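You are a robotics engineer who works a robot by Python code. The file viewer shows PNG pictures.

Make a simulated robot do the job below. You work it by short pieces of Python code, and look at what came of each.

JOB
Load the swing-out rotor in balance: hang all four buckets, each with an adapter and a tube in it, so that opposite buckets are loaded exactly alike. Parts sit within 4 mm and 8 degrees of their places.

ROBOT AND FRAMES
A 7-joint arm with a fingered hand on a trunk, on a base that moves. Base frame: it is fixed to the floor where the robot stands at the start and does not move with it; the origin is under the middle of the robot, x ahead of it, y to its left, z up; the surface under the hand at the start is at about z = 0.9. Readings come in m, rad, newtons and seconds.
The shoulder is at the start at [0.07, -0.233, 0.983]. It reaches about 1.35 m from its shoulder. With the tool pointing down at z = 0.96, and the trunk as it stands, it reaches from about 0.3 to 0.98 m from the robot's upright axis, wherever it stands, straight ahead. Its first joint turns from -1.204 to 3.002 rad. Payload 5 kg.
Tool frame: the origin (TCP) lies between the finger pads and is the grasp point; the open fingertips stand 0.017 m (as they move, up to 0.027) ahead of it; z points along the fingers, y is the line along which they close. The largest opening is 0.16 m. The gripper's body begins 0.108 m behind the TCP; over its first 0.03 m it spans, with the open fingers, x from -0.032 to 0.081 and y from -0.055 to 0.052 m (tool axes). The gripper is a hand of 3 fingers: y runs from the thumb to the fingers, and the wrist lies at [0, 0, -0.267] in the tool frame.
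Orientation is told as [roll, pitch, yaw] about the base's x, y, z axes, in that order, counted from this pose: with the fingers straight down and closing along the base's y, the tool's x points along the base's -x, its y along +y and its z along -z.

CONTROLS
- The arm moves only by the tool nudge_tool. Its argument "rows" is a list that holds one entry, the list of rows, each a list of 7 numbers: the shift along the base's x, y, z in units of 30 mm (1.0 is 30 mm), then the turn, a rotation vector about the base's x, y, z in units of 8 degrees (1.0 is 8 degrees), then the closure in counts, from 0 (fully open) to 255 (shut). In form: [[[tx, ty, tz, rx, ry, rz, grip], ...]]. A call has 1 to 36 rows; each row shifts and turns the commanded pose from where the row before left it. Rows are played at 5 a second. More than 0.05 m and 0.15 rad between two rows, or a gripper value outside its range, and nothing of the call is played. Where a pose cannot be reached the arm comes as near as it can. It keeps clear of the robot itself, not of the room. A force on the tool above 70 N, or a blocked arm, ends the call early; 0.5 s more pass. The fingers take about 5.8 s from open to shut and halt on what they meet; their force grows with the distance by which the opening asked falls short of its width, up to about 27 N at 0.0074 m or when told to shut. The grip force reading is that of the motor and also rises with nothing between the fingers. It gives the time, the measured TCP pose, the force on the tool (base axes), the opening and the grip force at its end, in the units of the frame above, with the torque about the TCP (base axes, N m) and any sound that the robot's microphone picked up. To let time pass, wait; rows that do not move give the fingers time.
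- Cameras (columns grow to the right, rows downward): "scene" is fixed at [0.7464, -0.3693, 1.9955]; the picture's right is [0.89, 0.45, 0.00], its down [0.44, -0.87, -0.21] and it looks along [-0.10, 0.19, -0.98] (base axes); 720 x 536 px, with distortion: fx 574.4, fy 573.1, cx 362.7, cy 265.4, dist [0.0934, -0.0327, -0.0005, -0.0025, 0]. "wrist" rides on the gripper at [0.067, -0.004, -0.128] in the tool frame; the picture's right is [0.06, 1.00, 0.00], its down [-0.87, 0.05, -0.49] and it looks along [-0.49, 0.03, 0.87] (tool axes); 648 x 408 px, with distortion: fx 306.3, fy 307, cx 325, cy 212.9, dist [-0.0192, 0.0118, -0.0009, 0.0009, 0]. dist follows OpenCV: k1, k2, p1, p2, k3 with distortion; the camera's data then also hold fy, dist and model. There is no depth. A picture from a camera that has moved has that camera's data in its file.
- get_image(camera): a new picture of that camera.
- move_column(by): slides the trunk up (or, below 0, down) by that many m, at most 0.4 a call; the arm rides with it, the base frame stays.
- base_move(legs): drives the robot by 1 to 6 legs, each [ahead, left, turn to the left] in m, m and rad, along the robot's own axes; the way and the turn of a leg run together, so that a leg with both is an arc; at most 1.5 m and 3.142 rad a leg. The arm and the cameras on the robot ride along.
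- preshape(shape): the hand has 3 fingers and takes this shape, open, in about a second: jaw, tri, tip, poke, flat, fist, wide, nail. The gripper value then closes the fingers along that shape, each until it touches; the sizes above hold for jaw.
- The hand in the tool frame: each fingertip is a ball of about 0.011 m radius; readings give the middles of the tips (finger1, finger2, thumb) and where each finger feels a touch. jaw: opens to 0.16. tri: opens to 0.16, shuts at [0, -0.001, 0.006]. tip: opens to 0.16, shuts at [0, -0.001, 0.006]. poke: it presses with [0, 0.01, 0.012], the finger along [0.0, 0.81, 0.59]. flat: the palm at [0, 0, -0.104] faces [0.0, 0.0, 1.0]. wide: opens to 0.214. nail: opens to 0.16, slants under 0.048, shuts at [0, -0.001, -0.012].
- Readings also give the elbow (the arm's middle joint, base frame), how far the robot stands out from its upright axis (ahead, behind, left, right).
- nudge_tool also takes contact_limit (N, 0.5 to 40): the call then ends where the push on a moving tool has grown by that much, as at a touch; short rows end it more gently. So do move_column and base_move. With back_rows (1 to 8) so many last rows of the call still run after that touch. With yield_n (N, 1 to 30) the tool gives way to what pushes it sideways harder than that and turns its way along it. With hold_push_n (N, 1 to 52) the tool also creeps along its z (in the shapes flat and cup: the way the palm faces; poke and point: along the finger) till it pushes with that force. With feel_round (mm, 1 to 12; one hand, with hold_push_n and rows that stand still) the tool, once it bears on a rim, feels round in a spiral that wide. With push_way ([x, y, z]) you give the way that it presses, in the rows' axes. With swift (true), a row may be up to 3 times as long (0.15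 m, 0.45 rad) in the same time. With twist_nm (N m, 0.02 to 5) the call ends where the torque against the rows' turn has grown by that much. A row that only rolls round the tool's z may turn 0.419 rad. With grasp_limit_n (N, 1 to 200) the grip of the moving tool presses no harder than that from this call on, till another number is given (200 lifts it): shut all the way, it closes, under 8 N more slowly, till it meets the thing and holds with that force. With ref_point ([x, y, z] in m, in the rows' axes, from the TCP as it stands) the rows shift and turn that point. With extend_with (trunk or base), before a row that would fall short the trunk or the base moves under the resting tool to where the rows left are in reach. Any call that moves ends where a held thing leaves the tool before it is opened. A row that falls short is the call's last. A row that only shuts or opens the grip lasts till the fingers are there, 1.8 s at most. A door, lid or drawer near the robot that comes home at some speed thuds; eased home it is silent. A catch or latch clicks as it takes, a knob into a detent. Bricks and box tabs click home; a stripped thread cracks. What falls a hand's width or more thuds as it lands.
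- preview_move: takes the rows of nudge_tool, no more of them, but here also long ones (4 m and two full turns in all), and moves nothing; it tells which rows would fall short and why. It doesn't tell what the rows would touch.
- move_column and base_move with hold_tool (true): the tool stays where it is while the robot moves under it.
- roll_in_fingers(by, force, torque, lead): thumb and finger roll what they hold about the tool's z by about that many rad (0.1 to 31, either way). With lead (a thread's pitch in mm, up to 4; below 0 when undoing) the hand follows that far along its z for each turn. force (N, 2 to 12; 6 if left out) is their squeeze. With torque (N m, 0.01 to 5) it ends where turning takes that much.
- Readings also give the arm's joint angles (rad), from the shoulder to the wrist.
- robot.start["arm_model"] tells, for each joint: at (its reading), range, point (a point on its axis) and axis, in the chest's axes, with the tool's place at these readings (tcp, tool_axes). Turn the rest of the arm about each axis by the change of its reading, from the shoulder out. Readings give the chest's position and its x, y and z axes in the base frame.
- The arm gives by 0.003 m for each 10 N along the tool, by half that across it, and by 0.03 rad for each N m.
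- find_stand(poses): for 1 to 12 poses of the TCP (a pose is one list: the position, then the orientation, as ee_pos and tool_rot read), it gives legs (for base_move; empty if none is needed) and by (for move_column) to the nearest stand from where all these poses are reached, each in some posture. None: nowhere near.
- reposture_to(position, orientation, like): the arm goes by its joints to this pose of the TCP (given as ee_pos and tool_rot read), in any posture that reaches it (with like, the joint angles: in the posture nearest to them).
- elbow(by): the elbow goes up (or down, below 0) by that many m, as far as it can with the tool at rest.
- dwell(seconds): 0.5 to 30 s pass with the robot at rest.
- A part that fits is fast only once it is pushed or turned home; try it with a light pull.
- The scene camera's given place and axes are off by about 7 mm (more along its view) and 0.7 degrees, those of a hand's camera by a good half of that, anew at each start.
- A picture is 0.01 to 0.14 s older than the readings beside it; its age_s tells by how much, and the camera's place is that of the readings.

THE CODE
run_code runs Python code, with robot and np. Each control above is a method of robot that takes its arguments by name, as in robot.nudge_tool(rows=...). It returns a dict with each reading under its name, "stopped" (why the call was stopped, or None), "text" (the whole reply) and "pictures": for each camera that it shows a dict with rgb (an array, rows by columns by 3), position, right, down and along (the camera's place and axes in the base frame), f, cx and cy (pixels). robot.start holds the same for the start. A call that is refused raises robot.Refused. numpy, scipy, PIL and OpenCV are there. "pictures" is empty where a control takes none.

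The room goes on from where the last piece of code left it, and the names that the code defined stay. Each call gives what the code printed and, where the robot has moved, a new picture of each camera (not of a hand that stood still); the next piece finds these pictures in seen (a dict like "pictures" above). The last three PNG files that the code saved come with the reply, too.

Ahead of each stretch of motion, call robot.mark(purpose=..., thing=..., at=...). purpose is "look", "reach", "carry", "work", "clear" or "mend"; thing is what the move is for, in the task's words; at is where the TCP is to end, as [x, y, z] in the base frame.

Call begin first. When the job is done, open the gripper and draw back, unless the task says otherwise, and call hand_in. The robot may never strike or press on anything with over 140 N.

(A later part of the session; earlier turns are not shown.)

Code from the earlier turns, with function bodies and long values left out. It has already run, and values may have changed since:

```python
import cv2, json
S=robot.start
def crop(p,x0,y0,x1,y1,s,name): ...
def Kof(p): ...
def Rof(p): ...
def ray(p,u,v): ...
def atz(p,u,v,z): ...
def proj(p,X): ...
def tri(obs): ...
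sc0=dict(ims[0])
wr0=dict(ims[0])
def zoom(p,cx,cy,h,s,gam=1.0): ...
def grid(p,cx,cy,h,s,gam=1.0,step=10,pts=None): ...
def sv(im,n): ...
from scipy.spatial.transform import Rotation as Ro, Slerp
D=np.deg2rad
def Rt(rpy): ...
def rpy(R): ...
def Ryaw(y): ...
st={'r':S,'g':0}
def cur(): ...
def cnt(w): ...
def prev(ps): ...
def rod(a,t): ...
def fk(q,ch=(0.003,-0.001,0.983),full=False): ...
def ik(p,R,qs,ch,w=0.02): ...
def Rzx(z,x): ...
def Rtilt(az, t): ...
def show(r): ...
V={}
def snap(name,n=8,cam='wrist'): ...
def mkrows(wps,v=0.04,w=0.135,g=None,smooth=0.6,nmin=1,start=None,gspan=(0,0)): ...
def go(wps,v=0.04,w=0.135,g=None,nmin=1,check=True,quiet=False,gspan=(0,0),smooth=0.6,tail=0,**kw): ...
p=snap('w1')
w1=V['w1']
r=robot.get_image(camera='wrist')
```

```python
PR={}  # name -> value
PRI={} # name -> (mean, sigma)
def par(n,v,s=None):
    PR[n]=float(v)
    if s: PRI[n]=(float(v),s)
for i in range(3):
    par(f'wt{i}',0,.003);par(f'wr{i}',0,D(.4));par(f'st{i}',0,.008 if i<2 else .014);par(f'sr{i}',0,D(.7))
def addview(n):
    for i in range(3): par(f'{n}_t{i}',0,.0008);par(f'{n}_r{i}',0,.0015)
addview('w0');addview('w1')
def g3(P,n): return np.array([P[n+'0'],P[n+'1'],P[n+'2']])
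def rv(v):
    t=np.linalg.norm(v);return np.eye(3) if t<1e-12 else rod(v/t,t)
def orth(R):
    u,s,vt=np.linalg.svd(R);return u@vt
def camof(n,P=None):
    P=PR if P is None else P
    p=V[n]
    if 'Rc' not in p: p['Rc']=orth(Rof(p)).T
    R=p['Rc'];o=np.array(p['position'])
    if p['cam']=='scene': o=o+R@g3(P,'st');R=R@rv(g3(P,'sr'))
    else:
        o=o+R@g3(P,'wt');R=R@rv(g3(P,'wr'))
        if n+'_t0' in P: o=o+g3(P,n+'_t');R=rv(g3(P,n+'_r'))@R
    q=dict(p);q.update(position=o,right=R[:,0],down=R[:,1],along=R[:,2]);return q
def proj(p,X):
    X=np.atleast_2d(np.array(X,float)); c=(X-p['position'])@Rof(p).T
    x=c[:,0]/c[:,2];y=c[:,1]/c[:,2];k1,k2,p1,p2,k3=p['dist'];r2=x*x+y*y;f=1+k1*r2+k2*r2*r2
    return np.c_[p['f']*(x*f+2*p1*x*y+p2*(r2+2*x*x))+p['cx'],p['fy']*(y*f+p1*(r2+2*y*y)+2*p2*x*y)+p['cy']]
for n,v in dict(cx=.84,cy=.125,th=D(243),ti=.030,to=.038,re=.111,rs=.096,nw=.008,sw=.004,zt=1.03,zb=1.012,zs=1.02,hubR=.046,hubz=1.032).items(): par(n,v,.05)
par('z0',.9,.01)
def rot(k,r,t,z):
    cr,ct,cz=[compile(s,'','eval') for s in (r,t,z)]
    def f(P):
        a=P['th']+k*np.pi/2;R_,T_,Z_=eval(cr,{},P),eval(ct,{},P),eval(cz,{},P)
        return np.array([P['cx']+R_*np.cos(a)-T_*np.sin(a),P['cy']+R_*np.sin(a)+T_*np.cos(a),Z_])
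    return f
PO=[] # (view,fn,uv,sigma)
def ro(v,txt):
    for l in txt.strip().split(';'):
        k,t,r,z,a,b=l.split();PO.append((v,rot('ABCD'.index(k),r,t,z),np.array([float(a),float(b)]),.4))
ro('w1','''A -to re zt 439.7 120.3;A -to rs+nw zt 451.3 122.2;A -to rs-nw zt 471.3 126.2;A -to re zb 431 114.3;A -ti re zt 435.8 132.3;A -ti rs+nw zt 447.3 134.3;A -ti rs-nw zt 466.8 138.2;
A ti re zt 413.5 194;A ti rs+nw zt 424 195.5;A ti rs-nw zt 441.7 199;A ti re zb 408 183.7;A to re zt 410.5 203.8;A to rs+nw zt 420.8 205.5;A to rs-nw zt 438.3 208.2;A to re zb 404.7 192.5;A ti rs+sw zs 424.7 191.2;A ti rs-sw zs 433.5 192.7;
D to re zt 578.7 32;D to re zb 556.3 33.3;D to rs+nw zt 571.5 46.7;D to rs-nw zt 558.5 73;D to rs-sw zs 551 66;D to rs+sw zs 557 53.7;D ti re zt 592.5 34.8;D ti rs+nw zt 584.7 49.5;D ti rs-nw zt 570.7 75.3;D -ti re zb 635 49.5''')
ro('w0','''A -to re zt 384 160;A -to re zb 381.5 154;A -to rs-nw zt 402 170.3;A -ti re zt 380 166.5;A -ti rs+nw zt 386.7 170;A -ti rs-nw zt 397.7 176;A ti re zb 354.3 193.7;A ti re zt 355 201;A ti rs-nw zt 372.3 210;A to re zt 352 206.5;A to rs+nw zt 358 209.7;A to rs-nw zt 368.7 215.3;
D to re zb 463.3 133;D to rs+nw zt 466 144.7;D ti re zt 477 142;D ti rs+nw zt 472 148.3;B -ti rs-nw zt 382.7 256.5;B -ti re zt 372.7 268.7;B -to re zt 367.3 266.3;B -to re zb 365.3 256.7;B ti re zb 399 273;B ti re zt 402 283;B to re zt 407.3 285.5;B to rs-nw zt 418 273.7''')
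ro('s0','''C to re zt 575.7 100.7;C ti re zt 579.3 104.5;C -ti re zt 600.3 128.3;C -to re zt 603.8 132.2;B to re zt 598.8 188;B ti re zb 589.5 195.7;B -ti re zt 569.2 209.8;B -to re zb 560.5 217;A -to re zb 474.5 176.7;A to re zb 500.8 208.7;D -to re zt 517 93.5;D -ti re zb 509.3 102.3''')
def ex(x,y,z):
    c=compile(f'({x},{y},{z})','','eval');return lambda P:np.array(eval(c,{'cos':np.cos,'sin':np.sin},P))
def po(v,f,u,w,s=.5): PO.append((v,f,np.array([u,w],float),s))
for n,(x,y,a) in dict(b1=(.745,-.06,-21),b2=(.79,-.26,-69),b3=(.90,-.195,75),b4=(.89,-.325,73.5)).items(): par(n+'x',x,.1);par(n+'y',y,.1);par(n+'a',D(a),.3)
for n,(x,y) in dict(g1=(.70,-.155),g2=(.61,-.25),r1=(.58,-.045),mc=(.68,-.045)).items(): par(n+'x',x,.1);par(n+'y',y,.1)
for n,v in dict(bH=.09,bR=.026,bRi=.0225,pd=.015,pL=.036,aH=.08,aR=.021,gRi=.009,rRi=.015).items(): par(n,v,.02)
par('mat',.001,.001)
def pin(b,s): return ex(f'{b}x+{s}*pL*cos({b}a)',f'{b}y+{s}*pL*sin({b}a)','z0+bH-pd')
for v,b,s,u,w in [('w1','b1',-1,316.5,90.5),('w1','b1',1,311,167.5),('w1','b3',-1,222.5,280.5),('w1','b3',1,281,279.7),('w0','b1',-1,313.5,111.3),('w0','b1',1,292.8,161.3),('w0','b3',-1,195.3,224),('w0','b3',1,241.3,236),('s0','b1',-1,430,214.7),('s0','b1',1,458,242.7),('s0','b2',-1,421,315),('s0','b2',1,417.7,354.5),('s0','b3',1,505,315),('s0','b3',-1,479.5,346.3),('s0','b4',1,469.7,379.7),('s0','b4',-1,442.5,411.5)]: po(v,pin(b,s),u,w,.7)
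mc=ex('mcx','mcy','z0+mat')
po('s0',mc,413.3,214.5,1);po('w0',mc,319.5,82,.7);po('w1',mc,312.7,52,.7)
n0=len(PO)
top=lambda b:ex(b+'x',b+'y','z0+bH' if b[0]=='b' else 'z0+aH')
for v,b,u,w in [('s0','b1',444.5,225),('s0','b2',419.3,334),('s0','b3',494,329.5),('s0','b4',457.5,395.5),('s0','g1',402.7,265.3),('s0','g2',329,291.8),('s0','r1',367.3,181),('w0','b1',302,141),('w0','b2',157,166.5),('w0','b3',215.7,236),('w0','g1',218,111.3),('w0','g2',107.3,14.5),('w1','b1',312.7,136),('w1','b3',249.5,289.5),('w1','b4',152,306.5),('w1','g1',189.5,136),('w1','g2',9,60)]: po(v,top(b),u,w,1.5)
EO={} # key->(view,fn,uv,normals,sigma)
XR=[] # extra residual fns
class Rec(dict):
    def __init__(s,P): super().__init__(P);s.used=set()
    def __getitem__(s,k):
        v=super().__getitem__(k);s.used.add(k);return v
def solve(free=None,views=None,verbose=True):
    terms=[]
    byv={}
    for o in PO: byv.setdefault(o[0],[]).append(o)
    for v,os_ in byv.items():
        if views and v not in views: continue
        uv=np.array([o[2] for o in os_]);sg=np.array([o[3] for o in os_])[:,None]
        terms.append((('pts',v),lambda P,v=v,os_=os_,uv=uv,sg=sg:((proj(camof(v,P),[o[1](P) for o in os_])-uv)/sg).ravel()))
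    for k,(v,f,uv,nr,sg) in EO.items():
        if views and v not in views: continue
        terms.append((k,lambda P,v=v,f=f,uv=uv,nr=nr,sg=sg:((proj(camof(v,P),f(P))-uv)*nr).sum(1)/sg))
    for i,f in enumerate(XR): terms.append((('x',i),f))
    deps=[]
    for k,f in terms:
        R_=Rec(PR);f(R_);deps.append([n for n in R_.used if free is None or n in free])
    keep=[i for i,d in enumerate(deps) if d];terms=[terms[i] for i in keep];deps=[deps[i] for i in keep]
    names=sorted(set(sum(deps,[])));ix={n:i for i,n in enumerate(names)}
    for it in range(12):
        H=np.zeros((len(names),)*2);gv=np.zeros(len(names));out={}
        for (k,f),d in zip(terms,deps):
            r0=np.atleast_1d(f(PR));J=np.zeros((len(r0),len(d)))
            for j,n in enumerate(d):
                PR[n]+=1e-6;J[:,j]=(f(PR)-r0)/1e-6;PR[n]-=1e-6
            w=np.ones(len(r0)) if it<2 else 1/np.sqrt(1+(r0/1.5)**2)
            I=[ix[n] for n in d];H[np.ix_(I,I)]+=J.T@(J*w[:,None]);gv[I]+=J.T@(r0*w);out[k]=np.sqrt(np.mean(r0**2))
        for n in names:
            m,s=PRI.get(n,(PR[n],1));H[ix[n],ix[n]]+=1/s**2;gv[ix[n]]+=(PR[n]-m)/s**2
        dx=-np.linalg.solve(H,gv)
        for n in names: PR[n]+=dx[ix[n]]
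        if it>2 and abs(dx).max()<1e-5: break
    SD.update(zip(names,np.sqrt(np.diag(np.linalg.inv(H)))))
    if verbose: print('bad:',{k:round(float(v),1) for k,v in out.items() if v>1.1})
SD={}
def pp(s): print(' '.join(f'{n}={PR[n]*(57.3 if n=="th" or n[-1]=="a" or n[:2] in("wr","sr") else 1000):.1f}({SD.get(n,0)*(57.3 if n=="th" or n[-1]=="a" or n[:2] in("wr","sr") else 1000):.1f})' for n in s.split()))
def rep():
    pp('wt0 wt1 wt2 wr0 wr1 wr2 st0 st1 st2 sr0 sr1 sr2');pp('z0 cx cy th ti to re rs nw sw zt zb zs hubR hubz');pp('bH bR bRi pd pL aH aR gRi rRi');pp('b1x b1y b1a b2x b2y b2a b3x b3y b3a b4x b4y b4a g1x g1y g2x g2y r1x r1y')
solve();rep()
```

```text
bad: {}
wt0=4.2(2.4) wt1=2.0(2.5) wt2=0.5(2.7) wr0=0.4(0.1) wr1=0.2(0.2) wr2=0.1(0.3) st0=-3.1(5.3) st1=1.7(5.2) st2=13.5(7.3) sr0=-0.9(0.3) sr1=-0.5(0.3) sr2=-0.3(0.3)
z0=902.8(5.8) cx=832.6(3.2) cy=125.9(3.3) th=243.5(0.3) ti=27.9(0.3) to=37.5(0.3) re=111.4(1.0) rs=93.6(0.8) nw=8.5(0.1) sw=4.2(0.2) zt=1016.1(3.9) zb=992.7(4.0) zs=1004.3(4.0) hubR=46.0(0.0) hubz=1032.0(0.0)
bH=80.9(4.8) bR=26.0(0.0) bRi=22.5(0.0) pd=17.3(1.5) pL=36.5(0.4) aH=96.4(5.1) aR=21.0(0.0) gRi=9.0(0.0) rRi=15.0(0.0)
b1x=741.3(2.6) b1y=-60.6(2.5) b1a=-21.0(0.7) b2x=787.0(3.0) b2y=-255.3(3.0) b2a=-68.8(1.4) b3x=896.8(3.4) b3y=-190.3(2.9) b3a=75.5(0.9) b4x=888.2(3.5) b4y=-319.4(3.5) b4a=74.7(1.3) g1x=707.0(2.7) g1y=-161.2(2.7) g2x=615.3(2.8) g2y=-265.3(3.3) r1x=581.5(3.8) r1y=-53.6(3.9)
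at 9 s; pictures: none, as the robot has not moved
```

```python
from scipy.ndimage import map_coordinates, gaussian_filter1d
def handmask(n):
    p=V[n];m=np.zeros(p['rgb'].shape[:2],np.uint8)
    if p['cam']!='wrist': return m
    c=camof(n)
    for t in p['tips']:
        s=np.sign(t[1]);nodes=[(t,.0135),(t+[0,s*.002,-.018],.015),(t+[0,s*.004,-.03],.021),(np.array([t[0],.6*t[1]+s*.032,-.07]),.025),(np.array([t[0],s*.045,-.11]),.026)]
        for (a,ra),(b,rb) in zip(nodes,nodes[1:]):
            for u in np.linspace(0,1,8):
                X=p['tp']+p['tR']@(a+(b-a)*u);pts=proj(c,sphsil(c,X,ra+(rb-ra)*u,np.linspace(0,2*np.pi,24)))
                if np.abs(pts).max()<3000: cv2.fillPoly(m,[pts.round().astype(np.int32)],1)
    return m
def sphsil(c,X,r,an):
    d=X-c['position'];L=np.linalg.norm(d);d=d/L;e1=c['right']-d*(d@c['right']);e1/=np.linalg.norm(e1);e2=np.cross(d,e1)
    return X-d*r*r/L+r*np.sqrt(max(1-r*r/L/L,1e-4))*(np.outer(np.cos(an),e1)+np.outer(np.sin(an),e2))
def edge(key,v,F,ts,rng=3,sg=.5,mask=True,thr=4,gam=1):
    # F(P,ts)->3D pts
    c=camof(v);ts=np.array(ts,float);uv=proj(c,F(PR,ts));tg=proj(c,F(PR,ts+1e-3))-uv;nr=np.c_[tg[:,1],-tg[:,0]];nr/=np.linalg.norm(nr,axis=1)[:,None]
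    im=255*(V[v]['rgb']/255.)**gam;Hh,Ww=im.shape[:2]
    if 'mask' not in V[v]: V[v]['mask']=handmask(v)
    s=np.arange(-rng-1.5,rng+1.51,.25);keep=[];out=[]
    for i in range(len(ts)):
        u,w=uv[i]
        if not(3<u<Ww-4 and 3<w<Hh-4) or (mask and V[v]['mask'][int(w),int(u)]): continue
        q=uv[i]+s[:,None]*nr[i];pf=np.array([map_coordinates(im[...,k],[q[:,1],q[:,0]],order=1,mode='nearest') for k in range(3)])
        gm=np.sqrt((gaussian_filter1d(pf,2.2,axis=1,order=1,mode='nearest')**2).mean(0))*4
        j=6+np.argmax(gm[6:-6])
        if gm[j]<thr or gm[j]<gm[j-1] or gm[j]<gm[j+1]: continue
        d=.5*(gm[j-1]-gm[j+1])/(gm[j-1]-2*gm[j]+gm[j+1]-1e-9);keep.append(i);out.append(uv[i]+(s[j]+d*.25)*nr[i])
    if len(keep)<3: EO.pop((key,v),None);return
    tk=ts[keep];EO[(key,v)]=(v,lambda P:F(P,tk),np.array(out),nr[keep],sg)
def circ(x,y,z,r):
    c=compile(f'({x},{y},{z},{r})','','eval')
    def F(P,t):
        X,Y,Z,R_=eval(c,{'cos':np.cos,'sin':np.sin},P);return np.c_[X+R_*np.cos(t),Y+R_*np.sin(t),Z+0*t]
    return F
def cyl(key,v,x,y,zb,zt,R,Ri=None,parts='tbsi',rng=3):
    c=camof(v);X=ex(x,y,zt)(PR);d=c['position'][:2]-X[:2];a=np.arctan2(d[1],d[0]);Rv=eval(R,{},PR);h=np.arccos(min(Rv/np.linalg.norm(d),1))
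    if 't' in parts: edge(key+'t',v,circ(x,y,zt,R),np.linspace(a+h,a+2*np.pi-h,20),rng)
    if 'b' in parts and h>.5: edge(key+'b',v,circ(x,y,zb,R),np.linspace(a-h,a+h,10),rng,1.)
    if 'i' in parts and Ri: edge(key+'i',v,circ(x,y,zt,Ri),np.linspace(0,2*np.pi,20,endpoint=False),min(rng,1.5),.8,gam=.5)
    if 's' in parts and h>.5:
        for s in (-1,1):
            A=circ(x,y,zb,R);B=circ(x,y,zt,R);an=np.array([a+s*h])
            edge(key+'s%d'%s,v,lambda P,t,A=A,B=B,an=an:A(P,an)*(1-t[:,None])+B(P,an)*t[:,None],np.linspace(.1,.65,6),rng,.6)
def overlay(v,s=2,box=None,gam=.8):
    im=V[v]['rgb'];x0,y0,x1,y1=box or (0,0,im.shape[1],im.shape[0])
    c=cv2.warpAffine(im,np.array([[s,0,-x0*s],[0,s,-y0*s]],float),(int((x1-x0)*s),int((y1-y0)*s)),flags=cv2.INTER_CUBIC);c=(255*(c/255.)**gam).astype(np.uint8);cm=camof(v)
    T_=lambda q:(int(round((q[0]-x0)*s)),int(round((q[1]-y0)*s)))
    for k,(vv,f,uv,nr,sg) in EO.items():
        if vv==v:
            for q in uv: cv2.circle(c,T_(q),2,(255,255,0),-1)
            for q in proj(cm,f(PR)): cv2.circle(c,T_(q),1,(255,0,0),-1)
    for o in PO:
        if o[0]==v: cv2.circle(c,T_(o[2]),2,(0,255,255),-1);cv2.circle(c,T_(proj(cm,o[1](PR))[0]),1,(255,0,255),-1)
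    return c
def bucket(b,v,parts='tbs',rng=3): cyl(b,v,b+'x',b+'y','z0','z0+bH','bR','bRi',parts,rng)
def adap(b,v,parts='tbsi',rng=3):
    m='' if b=='g1' else '+mat';cyl(b,v,b+'x',b+'y','z0'+m,'z0+aH'+m,'aR',b[0]+'Ri',parts,rng)
PR['bH']=.085;PR['aH']=.093;PR['hubz']=1.019;PR['hubR']=.045
for it,rg in enumerate([3.5,2.5,1.5]):
    for v,bs in [('s0','b1 b2 b3 b4 g1 g2 r1'),('w0','b1 b2 b3 g1 g2'),('w1','b1 b3 b4 g1 g2')]:
        for b in bs.split(): (bucket if b[0]=='b' else adap)(b,v,rng=rg)
    if it==0: PO[:]=PO[:n0]
    solve()
rep()
sv(overlay('w1',3,(0,0,420,340)),'a.png');sv(overlay('s0',4,(300,150,540,430)),'b.png')
c=camof('w1');im=zoom(w1,324,204,324,2).copy()
for t in w1['tips']:
    for q in proj(c,sphsil(c,w1['tp']+w1['tR']@t,.011,np.linspace(0,6.28,40))): cv2.circle(im,(int(q[0]*2),int((q[1]+120)*2)),1,(255,0,0),-1)
sv(im[400:900],'c.png')
```

```text
bad: {('b1t', 's0'): 1.4, ('b1s-1', 's0'): 3.6, ('b1s1', 's0'): 3.6, ('b2b', 's0'): 2.8, ('b3t', 's0'): 1.6, ('b4b', 's0'): 1.2, ('g1s1', 's0'): 2.7, ('g2t', 's0'): 4.4, ('r1t', 's0'): 5.0, ('r1s-1', 's0'): 2.3, ('r1s1', 's0'): 2.1, ('g2b', 'w0'): 1.2, ('b1b', 'w1'): 1.3, ('b1s1', 'w1'): 2.4, ('b4s-1', 'w1'): 1.5, ('g1b', 'w1'): 1.6, ('g2t', 'w1'): 1.4, ('g2b', 'w1'): 2.2}
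bad: {('b1t', 's0'): 1.4, ('b1s-1', 's0'): 1.7, ('b1s1', 's0'): 2.0, ('b2b', 's0'): 1.3, ('b4s1', 's0'): 1.2, ('g1s1', 's0'): 2.2, ('r1s-1', 's0'): 1.4, ('b1b', 'w1'): 1.2, ('b1s1', 'w1'): 2.2, ('b3s-1', 'w1'): 1.5, ('b4s-1', 'w1'): 1.6, ('g1s-1', 'w1'): 1.2}
bad: {('b1s-1', 's0'): 1.7, ('b4s1', 's0'): 1.1, ('g1s1', 's0'): 1.5, ('b1s1', 'w1'): 1.4, ('g1s-1', 'w1'): 1.2}
wt0=5.1(2.3) wt1=1.6(2.4) wt2=0.3(2.7) wr0=0.3(0.1) wr1=0.2(0.2) wr2=0.2(0.3) st0=0.0(3.4) st1=6.7(3.2) st2=16.2(6.5) sr0=-0.6(0.1) sr1=-0.6(0.1) sr2=-0.4(0.3)
z0=906.3(4.3) cx=833.3(3.0) cy=127.0(3.1) th=243.5(0.3) ti=27.9(0.2) to=37.6(0.3) re=111.5(0.9) rs=93.7(0.8) nw=8.5(0.1) sw=4.2(0.2) zt=1016.0(3.7) zb=992.7(3.8) zs=1004.2(3.8) hubR=45.0(0.0) hubz=1019.0(0.0)
bH=79.7(0.8) bR=26.1(0.2) bRi=22.5(0.0) pd=18.0(0.7) pL=36.5(0.4) aH=90.4(0.9) aR=21.3(0.2) gRi=8.2(0.1) rRi=14.3(0.4)
b1x=741.6(2.4) b1y=-59.5(2.3) b1a=-21.1(0.7) b2x=787.0(2.7) b2y=-254.7(2.7) b2a=-69.1(1.7) b3x=896.2(3.0) b3y=-188.9(2.7) b3a=75.2(0.9) b4x=888.2(3.2) b4y=-317.6(3.1) b4a=74.7(1.4) g1x=707.6(2.4) g1y=-161.3(2.3) g2x=616.2(2.5) g2y=-262.1(2.6) r1x=583.2(2.4) r1y=-53.6(2.4)
at 9 s; pictures: a.png, b.png, c.png
```

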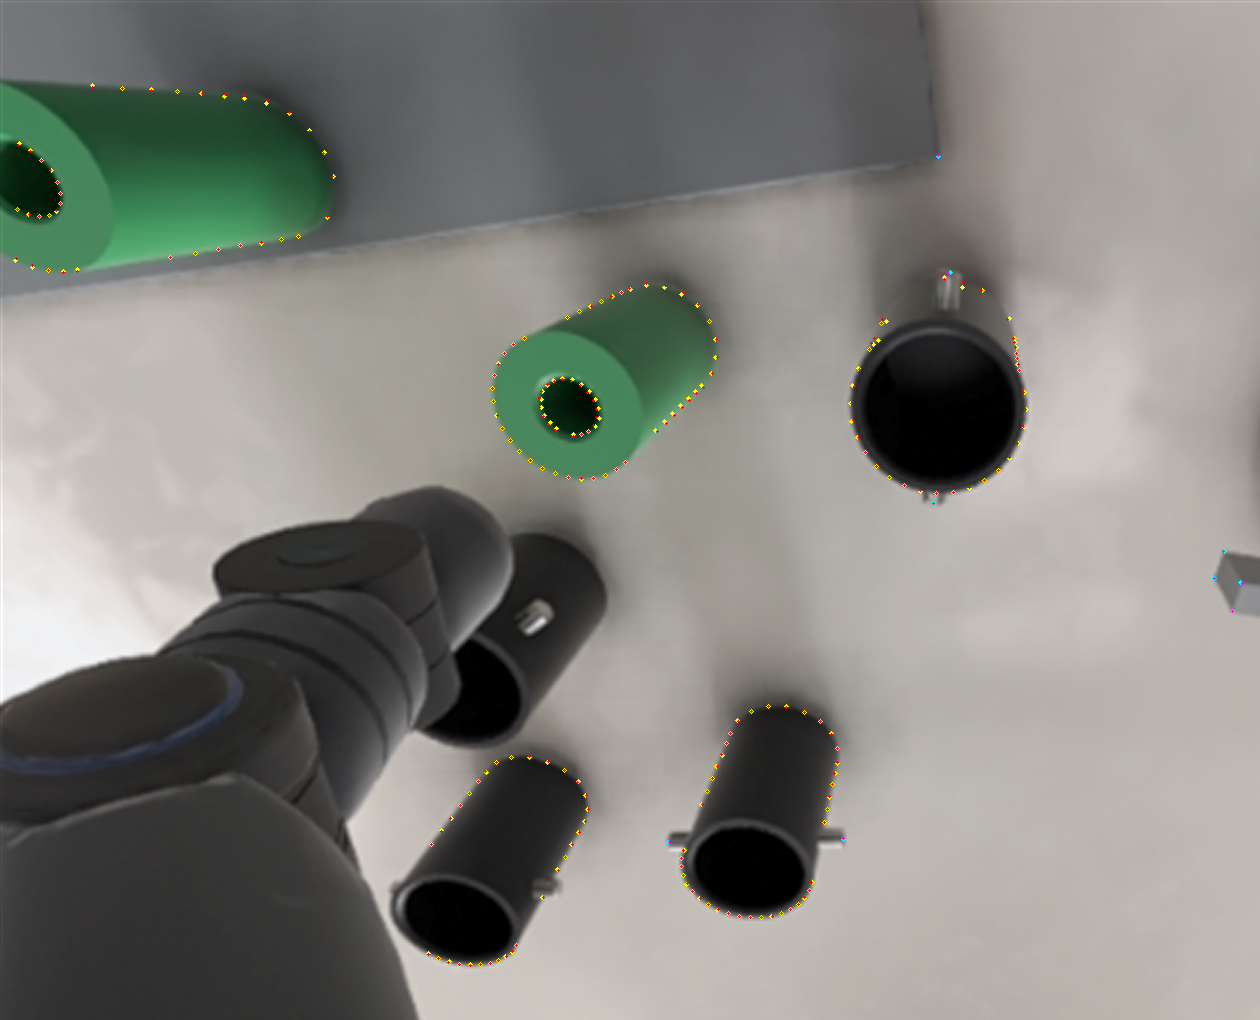

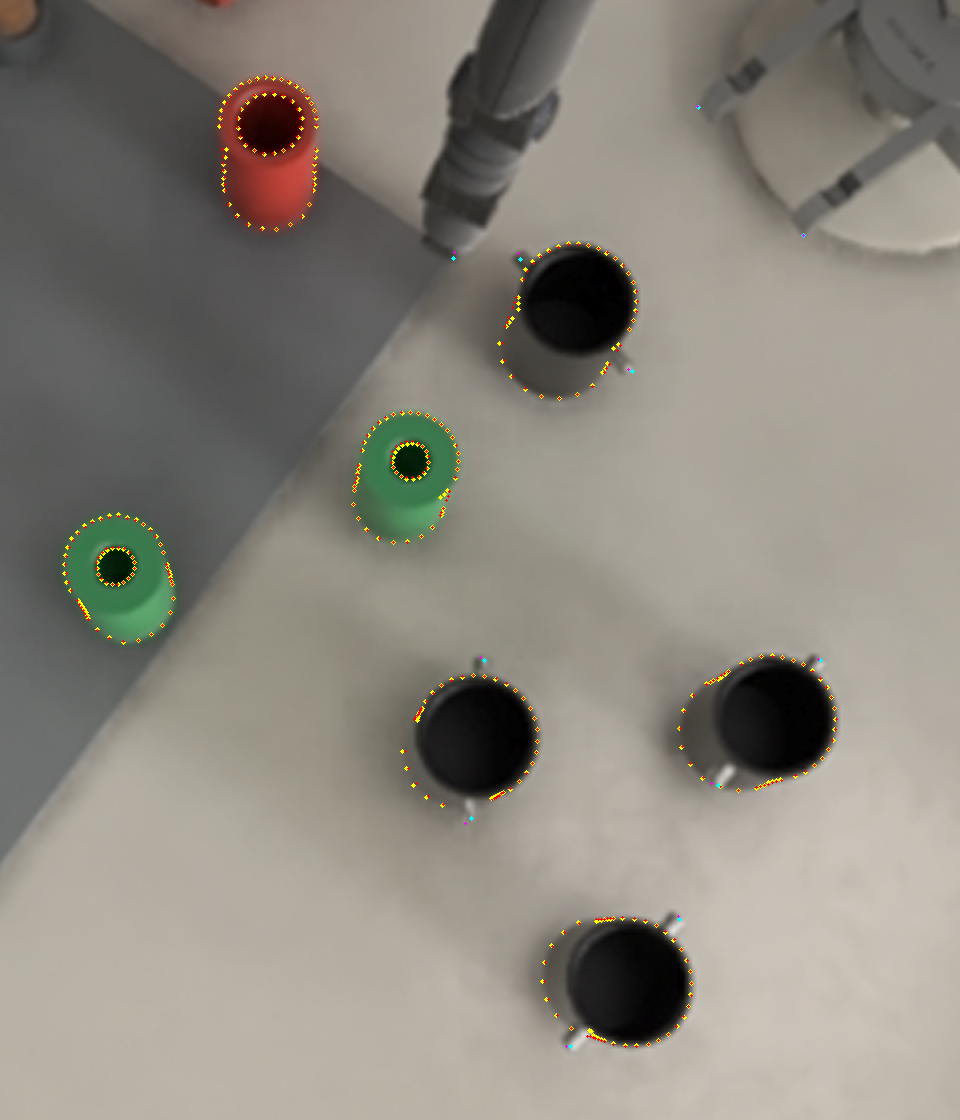

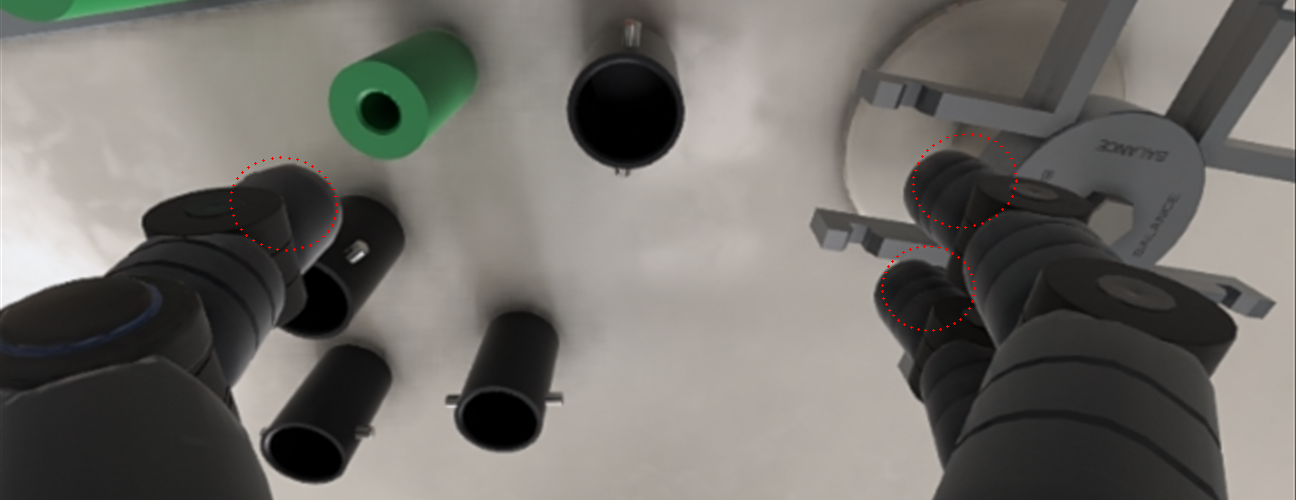

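```python
MT=np.array([.0667,-.0042,-.1283]);MR=orth(np.mean([V[n]['tR'].T@V[n]['Rc'] for n in ('w0','w1')],axis=0))
def toolof(n,P=None):
    P=PR if P is None else P
    p=V[n];camof(n,P);R=p['Rc'];o=np.array(p['position'])
    if n+'_t0' in P: o=o+g3(P,n+'_t');R=rv(g3(P,n+'_r'))@R
    Rr=R@MR.T;return o-Rr@MT,Rr
par('fr',.0105,.001);par('tr',.011,.001)
def tips(v,rng=8):
    for i,t in enumerate(V[v]['tips']):
        def F(P,an,t=t,i=i):
            o,R=toolof(v,P);return sphsil(camof(v,P),o+R@t,P['fr' if i<2 else 'tr'],an)
        edge('tip%d'%i,v,F,D(np.linspace(150,270,8) if i<2 else np.linspace(270,385,8)),rng,3.,mask=False)
PR['wt1']=-.001
tips('w0',5);tips('w1',5);solve();rep();pp('fr tr')
b=np.array([PR['b1x'],PR['b1y']]);Rg=Ryaw(np.rad2deg(PR['b1a']))
r=go([((*b,1.02),Rg)],g=cnt(.075),v=.02)
p=snap('w2');addview('w2');print(p['tR'].T@(p['position']-p['tp']))
for rg in (5,2):
    bucket('b1','w2','t',rg);bucket('b3','w2','tbs',rg);adap('g1','w2','tsi',rg);solve(verbose=rg==2)
rep();sv(overlay('w2'),'a.png')
```

```text
bad: {('b1s-1', 's0'): 1.6, ('b4s1', 's0'): 1.1, ('g1s1', 's0'): 1.5, ('b1s1', 'w1'): 1.4, ('g1s-1', 'w1'): 1.2}
wt0=5.4(1.0) wt1=0.4(0.7) wt2=-2.6(1.5) wr0=0.3(0.1) wr1=0.3(0.2) wr2=0.1(0.2) st0=-0.9(2.8) st1=5.3(2.8) st2=13.8(5.9) sr0=-0.6(0.1) sr1=-0.6(0.1) sr2=-0.6(0.3)
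z0=907.7(3.5) cx=830.6(1.9) cy=128.4(1.7) th=243.7(0.3) ti=27.9(0.2) to=37.6(0.3) re=111.6(0.9) rs=93.8(0.7) nw=8.5(0.1) sw=4.2(0.2) zt=1017.6(2.8) zb=994.2(3.0) zs=1005.8(2.9) hubR=45.0(0.0) hubz=1019.0(0.0)
bH=79.8(0.8) bR=26.2(0.2) bRi=22.5(0.0) pd=18.1(0.7) pL=36.5(0.4) aH=90.5(0.9) aR=21.4(0.2) gRi=8.2(0.1) rRi=14.4(0.4)
b1x=739.3(1.1) b1y=-58.7(1.0) b1a=-20.9(0.6) b2x=785.4(1.7) b2y=-253.9(1.9) b2a=-69.0(1.6) b3x=894.5(2.2) b3y=-187.7(1.6) b3a=75.4(0.9) b4x=886.9(2.4) b4y=-316.5(2.4) b4a=74.9(1.4) g1x=705.6(1.1) g1y=-160.7(1.4) g2x=614.4(1.4) g2y=-261.8(2.1) r1x=580.8(1.1) r1y=-53.2(1.4)
fr=10.8(0.7) tr=10.9(0.8)
{'stopped': None, 'time_s': 10.4, 'ee_pos': [0.743, -0.0585, 1.0185], 'wrist_force': [0.1, 0.7, 0.3], 'wrist_torque': [-0.02, 0.02, -0.02], 'grip_width': 0.0743, 'gripper_force': 0.1, 'joint angles': [2.002, 0.349, -2.203, 1.843, -1.012, 0.26, 1.805]} rpy [  0.11  -0.06 -20.8 ]
   fingertips: [[0.0151, 0.047, 0.0066], [-0.0155, 0.0459, 0.0069], [-0.0002, -0.05, 0.0047]]
   joints allow a turn about the tool's z of: [1.222, -4.887]
[ 0.06762676 -0.0052602  -0.12907847]
bad: {('b1s-1', 's0'): 1.6, ('b1s1', 's0'): 1.1, ('b4s1', 's0'): 1.1, ('g1s1', 's0'): 1.5, ('b1s1', 'w1'): 1.3, ('g1s-1', 'w1'): 1.2, ('b1t', 'w2'): 2.2, ('b3t', 'w2'): 2.0, ('b3s-1', 'w2'): 1.5, ('g1i', 'w2'): 1.1}
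wt0=5.7(1.0) wt1=0.2(0.7) wt2=-2.7(1.5) wr0=0.2(0.1) wr1=0.2(0.1) wr2=0.0(0.2) st0=-1.6(2.7) st1=6.1(2.5) st2=10.1(4.1) sr0=-0.6(0.1) sr1=-0.6(0.1) sr2=-0.5(0.3)
z0=906.0(2.3) cx=831.8(1.4) cy=128.8(1.2) th=243.6(0.3) ti=28.1(0.2) to=37.8(0.2) re=112.2(0.6) rs=94.3(0.5) nw=8.6(0.1) sw=4.3(0.2) zt=1015.7(2.0) zb=992.2(2.1) zs=1003.8(2.1) hubR=45.0(0.0) hubz=1019.0(0.0)
bH=79.9(0.6) bR=26.3(0.1) bRi=22.5(0.0) pd=18.2(0.7) pL=36.7(0.3) aH=90.7(0.7) aR=21.5(0.1) gRi=8.2(0.1) rRi=14.4(0.3)
b1x=739.9(0.9) b1y=-59.3(0.9) b1a=-21.0(0.6) b2x=786.0(1.4) b2y=-255.5(1.4) b2a=-69.0(1.6) b3x=895.8(1.5) b3y=-189.0(1.2) b3a=75.4(0.9) b4x=888.0(1.8) b4y=-318.6(1.7) b4a=74.8(1.4) g1x=705.8(1.0) g1y=-161.7(1.1) g2x=614.1(1.3) g2y=-263.3(1.6) r1x=580.6(0.9) r1y=-53.6(1.3)
at 10 s; pictures: scene, wrist, a.png
```

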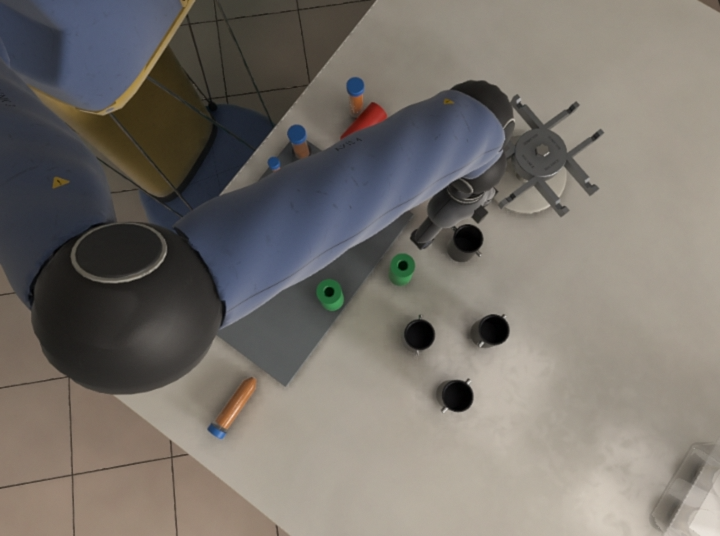

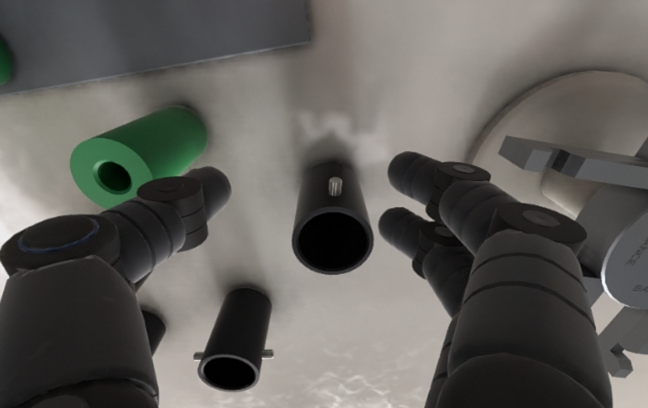

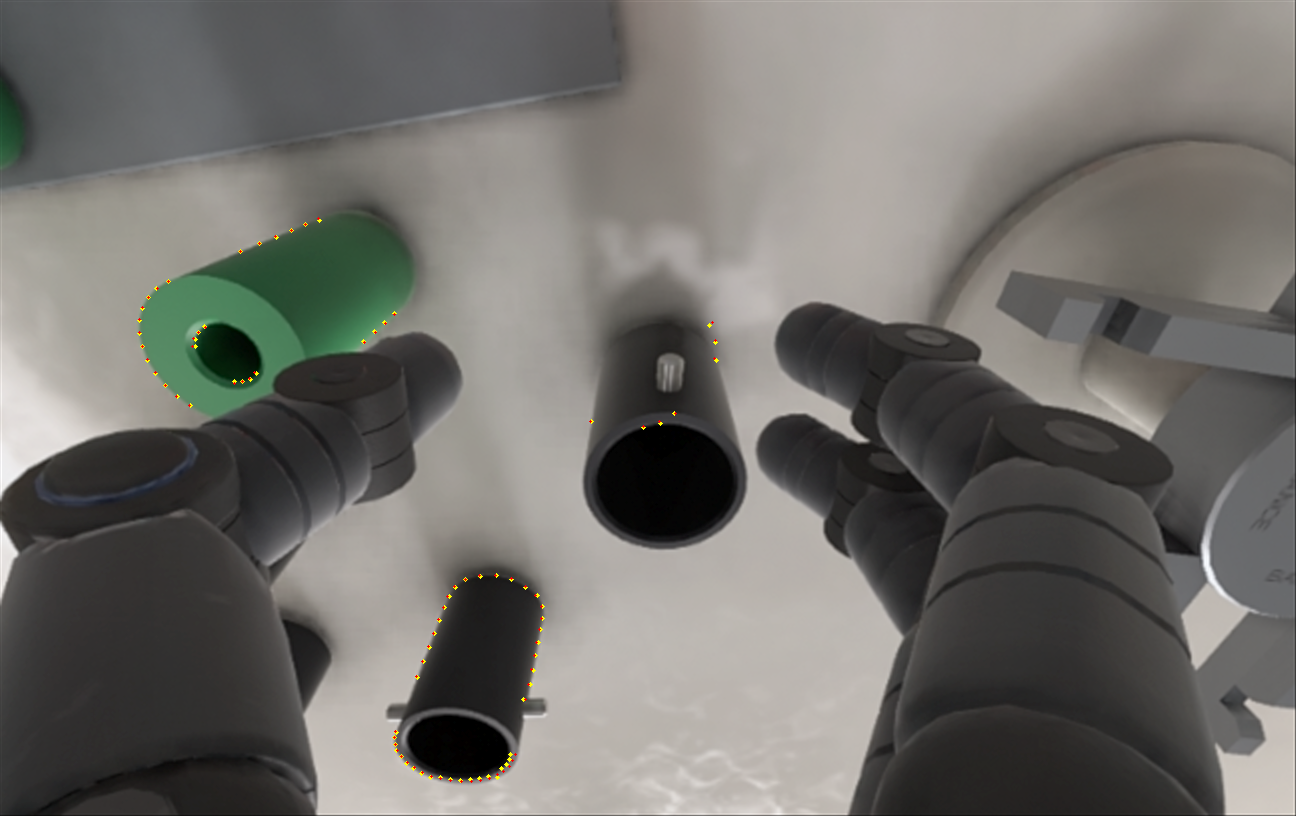

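```python
def drop(pred):
    for k in list(EO):
        if pred(k): del EO[k]
drop(lambda k:k[1]=='w2')
s1=snap('s1',cam='scene')
d=np.abs(s1['rgb'].astype(int)-sc0['rgb']).max(2);sv(np.clip(d*4,0,255).astype(np.uint8),'b.png')
X=atz(camof('w2'),332.5,240,PR['z0']+PR['bH']);print(X)
par('b5x',X[0],.1);par('b5y',X[1],.1);par('b5a',PR['b1a'],.3)
po('w2',mc,311,42,.7)
ro('w2','A -to re zb 505.7 135.3;A -to re zt 531 148.7;A -ti re zt 523 169.5')
for rg in (5,3,1.5):
    bucket('b5','w2','ts',rg);bucket('b5','s1','tb',rg);bucket('b3','w2','tbs',rg);adap('g1','w2','tbs',rg);solve(verbose=rg<2)
tips('w2',4);solve();rep();pp('b5x b5y')
sv(overlay('w2'),'a.png');sv(np.hstack([grid(V['w2'],333,215,65,6,.6),grid(s1,467,240,26,15,.6)]),'c.png')
```

```text
[ 0.78753823 -0.06082136  0.98590065]
bad: {('pts', 'w2'): 1.8, ('b1s-1', 's0'): 2.0, ('b4s1', 's0'): 1.2, ('g1s1', 's0'): 1.4, ('b1s1', 'w1'): 1.4, ('g1s-1', 'w1'): 1.2, ('b5t', 's1'): 1.4, ('b3t', 'w2'): 1.8, ('b3s-1', 'w2'): 1.3}
bad: {('pts', 'w2'): 1.8, ('b1s-1', 's0'): 2.0, ('b4s1', 's0'): 1.2, ('g1s1', 's0'): 1.4, ('b1s1', 'w1'): 1.4, ('g1s-1', 'w1'): 1.2, ('tip2', 'w0'): 1.1, ('b5t', 's1'): 1.4, ('b3t', 'w2'): 1.8, ('b3s-1', 'w2'): 1.3}
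wt0=6.5(0.8) wt1=0.6(0.6) wt2=-2.8(1.4) wr0=0.1(0.1) wr1=0.1(0.1) wr2=0.0(0.2) st0=-0.6(2.6) st1=6.1(2.5) st2=10.0(4.0) sr0=-0.6(0.1) sr1=-0.6(0.1) sr2=-0.5(0.2)
z0=907.6(2.2) cx=832.9(1.4) cy=129.7(1.2) th=243.7(0.3) ti=28.2(0.2) to=38.0(0.2) re=112.6(0.5) rs=94.6(0.5) nw=8.6(0.1) sw=4.3(0.2) zt=1015.0(1.9) zb=991.3(2.0) zs=1003.1(1.9) hubR=45.0(0.0) hubz=1019.0(0.0)
bH=79.7(0.5) bR=26.3(0.1) bRi=22.5(0.0) pd=18.2(0.7) pL=36.6(0.3) aH=90.2(0.6) aR=21.4(0.1) gRi=8.2(0.1) rRi=14.4(0.3)
b1x=740.2(0.8) b1y=-58.9(0.8) b1a=-21.0(0.6) b2x=786.4(1.3) b2y=-254.9(1.3) b2a=-69.1(1.6) b3x=895.9(1.5) b3y=-188.5(1.2) b3a=75.4(0.9) b4x=888.2(1.8) b4y=-318.0(1.6) b4a=74.7(1.4) g1x=706.3(0.9) g1y=-161.2(1.0) g2x=614.7(1.2) g2y=-262.5(1.5) r1x=581.5(0.9) r1y=-52.9(1.2)
b5x=789.6(1.0) b5y=-61.6(0.8)
at 10 s; pictures: b.png, a.png, c.png
```

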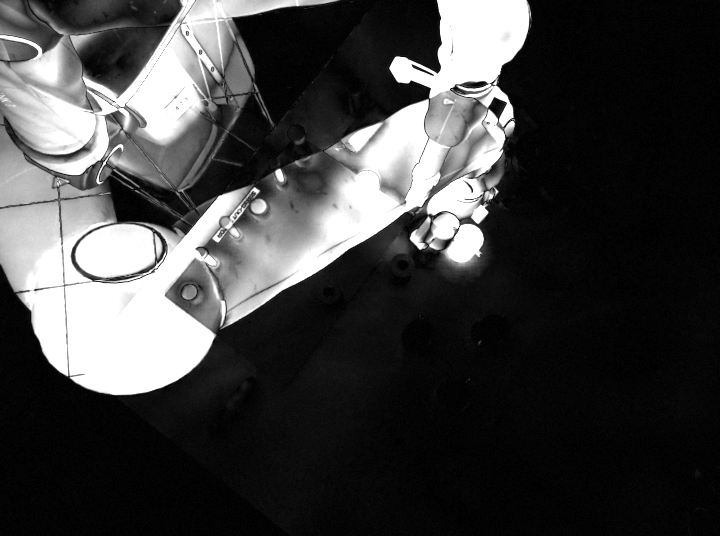

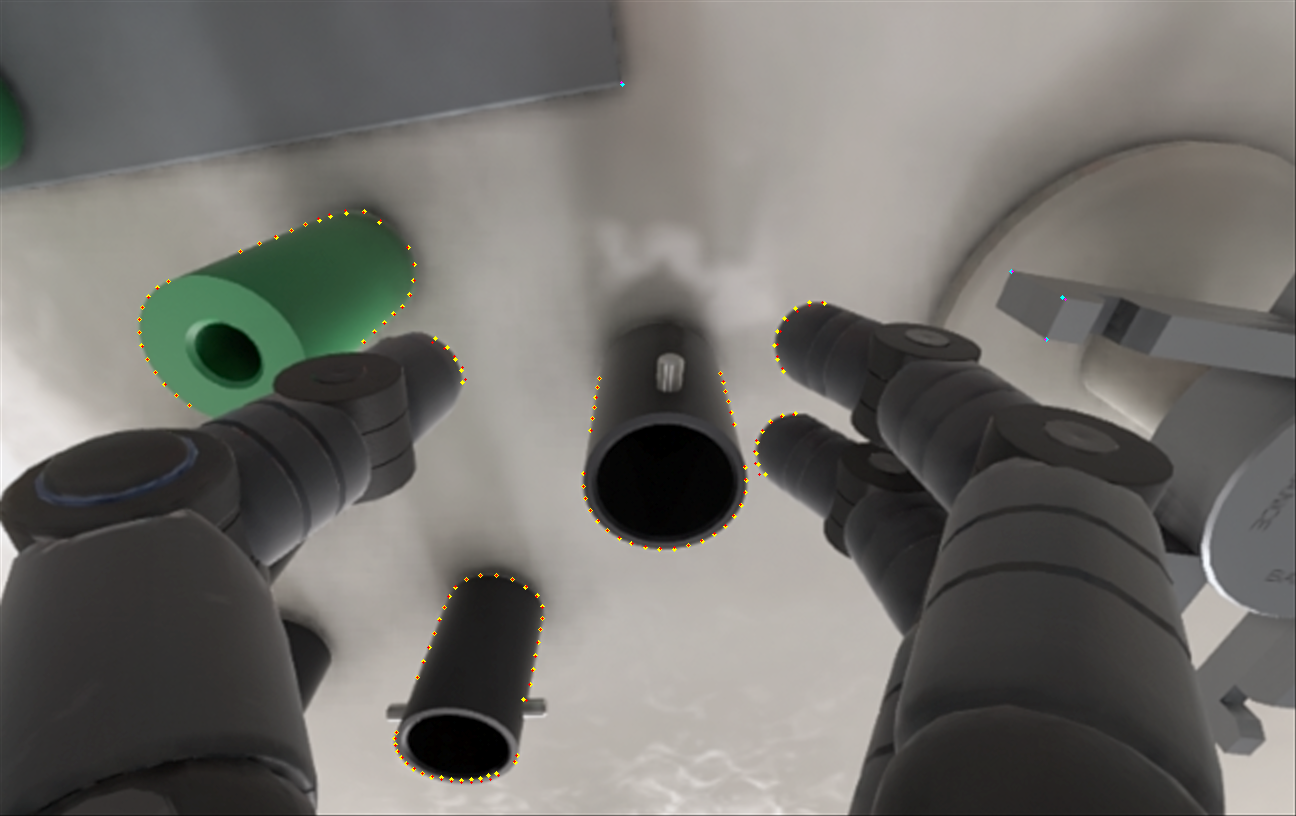

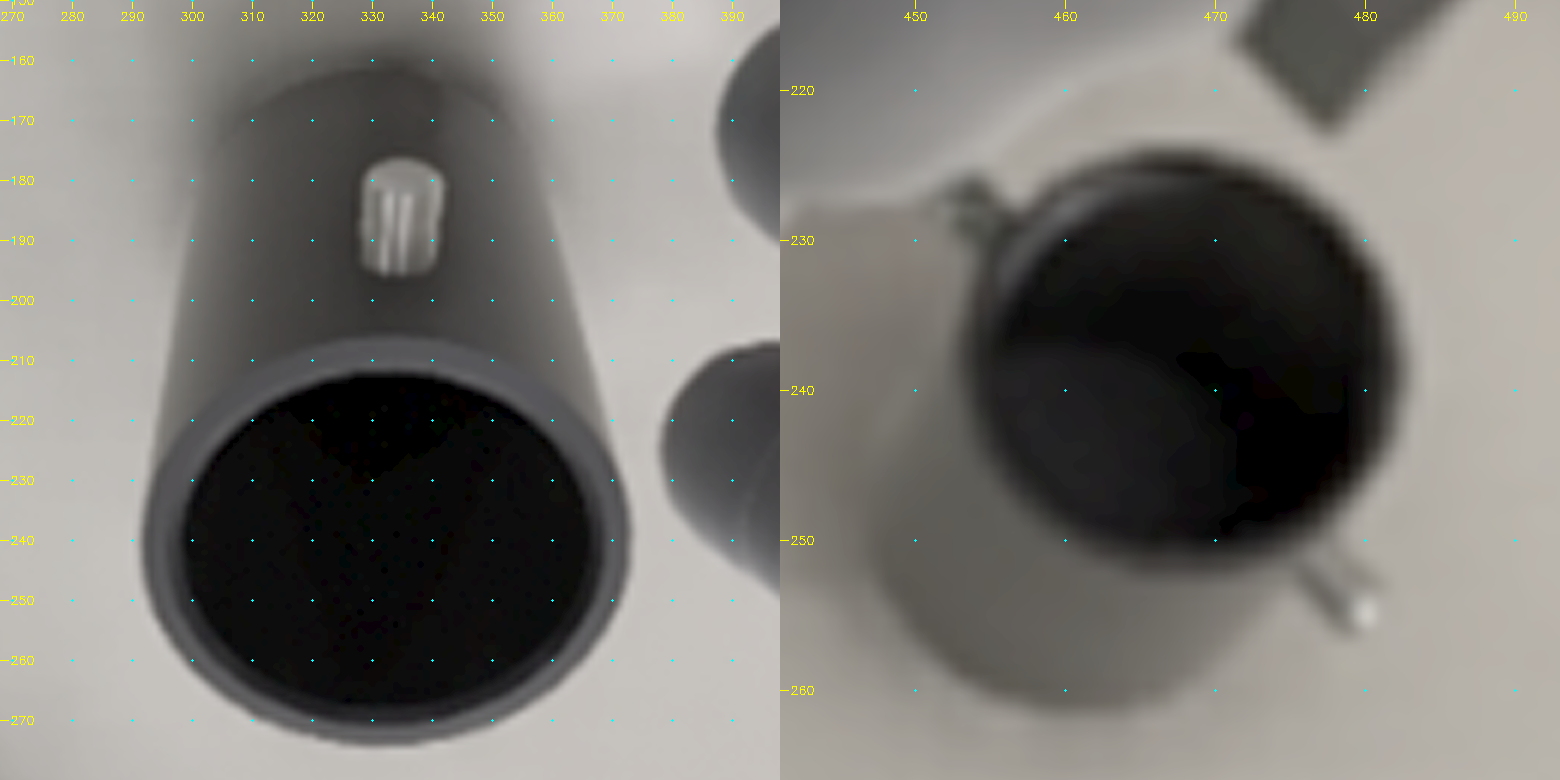

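```python
po('w2',pin('b5',-1),335.2,179.5,.7);po('s1',pin('b5',-1),453,227,.7);po('s1',pin('b5',1),480,255,.7)
for n in ('w0','w1','w2'):
    for i in range(3): PRI[f'{n}_t{i}']=(0,.0012);PRI[f'{n}_r{i}']=(0,.003)
solve();rep();pp('b5x b5y b5a')
for n in ('w0','w1','w2'): print(n,(g3(PR,n+'_t')*1e3).round(1),(g3(PR,n+'_r')*1e3).round(1),toolof(n)[0].round(4),V[n]['tp'],np.rad2deg(rpy(toolof(n)[1])).round(2))
for o in PO:
    if o[0] in('w2','s1'): print(o[2],(proj(camof(o[0]),o[1](PR))[0]-o[2]).round(1))
print(V['w2']['position'],seen['wrist']['position'],st['r']['pictures'].keys(),st['r']['text'])
```

```text
bad: {('pts', 'w2'): 1.6, ('b1s-1', 's0'): 2.0, ('b4s1', 's0'): 1.2, ('g1s1', 's0'): 1.4, ('b1s1', 'w1'): 1.4, ('g1s-1', 'w1'): 1.2, ('b5t', 's1'): 1.4, ('b3t', 'w2'): 1.7, ('b3s-1', 'w2'): 1.2}
wt0=6.4(0.9) wt1=0.5(0.6) wt2=-2.9(1.4) wr0=0.1(0.1) wr1=0.1(0.2) wr2=0.0(0.2) st0=-0.8(2.8) st1=6.3(2.6) st2=10.1(5.3) sr0=-0.6(0.1) sr1=-0.6(0.1) sr2=-0.4(0.3)
z0=907.8(2.8) cx=832.7(1.7) cy=129.5(1.5) th=243.7(0.3) ti=28.3(0.2) to=38.0(0.3) re=112.5(0.7) rs=94.6(0.6) nw=8.6(0.1) sw=4.3(0.2) zt=1015.2(2.2) zb=991.4(2.4) zs=1003.2(2.3) hubR=45.0(0.0) hubz=1019.0(0.0)
bH=79.7(0.6) bR=26.3(0.2) bRi=22.5(0.0) pd=18.1(0.6) pL=36.5(0.3) aH=90.1(0.7) aR=21.4(0.1) gRi=8.2(0.1) rRi=14.4(0.3)
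b1x=740.0(1.1) b1y=-59.0(1.0) b1a=-21.0(0.6) b2x=786.2(1.6) b2y=-255.0(1.7) b2a=-69.1(1.7) b3x=895.7(1.9) b3y=-188.7(1.5) b3a=75.4(0.9) b4x=888.0(2.2) b4y=-318.1(2.2) b4a=74.8(1.4) g1x=706.2(1.1) g1y=-161.3(1.3) g2x=614.6(1.4) g2y=-262.6(1.9) r1x=581.4(1.1) r1y=-53.1(1.4)
b5x=789.4(1.3) b5y=-61.7(1.0) b5a=-20.5(0.7)
w0 [-1.1  0.8 -0. ] [ 1.1  0.9 -0. ] [ 0.6927 -0.0398  1.2477] [ 0.6939 -0.0391  1.2482] [ 0.12 -0.01 -0.04]
w1 [ 0.8 -1.2 -0.2] [0.9 0.5 0.7] [ 0.7336 -0.0523  1.1322] [ 0.7322 -0.0514  1.1317] [-1.400e-01 -1.000e-02 -1.986e+01]
w2 [0.2 0.5 0.2] [-2.  -0.8 -1.1] [ 0.7421 -0.0588  1.0196] [ 0.743  -0.0585  1.0185] [  0.08  -0.16 -20.8 ]
[311.  42.] [-0.4 -0.9]
[505.7 135.3] [0.1 0.2]
[531.  148.7] [1.6 1. ]
[523.  169.5] [-0.4  0. ]
[335.2 179.5] [ 0.1 -0.1]
[453. 227.] [-0.1 -0.5]
[480. 255.] [1.1 0.3]
[ 0.6777 -0.0396  1.1475] [ 0.6777 -0.0396  1.1475] dict_keys([]) time_s: 10.4
ee_pos: [0.743, -0.0585, 1.0185]
tool_rot: [0.002, -0.001, -0.363]
wrist_force: [0.1, 0.7, 0.3]
wrist_torque: [-0.02, 0.02, -0.02]
grip_width: 0.0743
gripper_force: 0.1
shape: jaw
fingertips: [[0.0151, 0.047, 0.0066], [-0.0155, 0.0459, 0.0069], [-0.0002, -0.05, 0.0047]]
joint angles: [2.002, 0.349, -2.203, 1.843, -1.012, 0.26, 1.805]
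elbow: [0.5684, -0.3993, 1.5892]
joints allow a turn about the tool's z of: [1.222, -4.887]
trunk travel left (down, up): [-0.773, 0.167]
robot x, y, heading: [-0.0012, 0.0018, -0.002]
stands out: [0.799, 0.28, 0.28, 0.492]
chest position: [0.0076, -0.0042, 1.3825]
chest axes: [[1.0, 0.0, -0.0052], [0.0, 1.0, 0.0029], [0.0052, -0.0029, 1.0]]
at 10 s; pictures: none, as the robot has not moved
```

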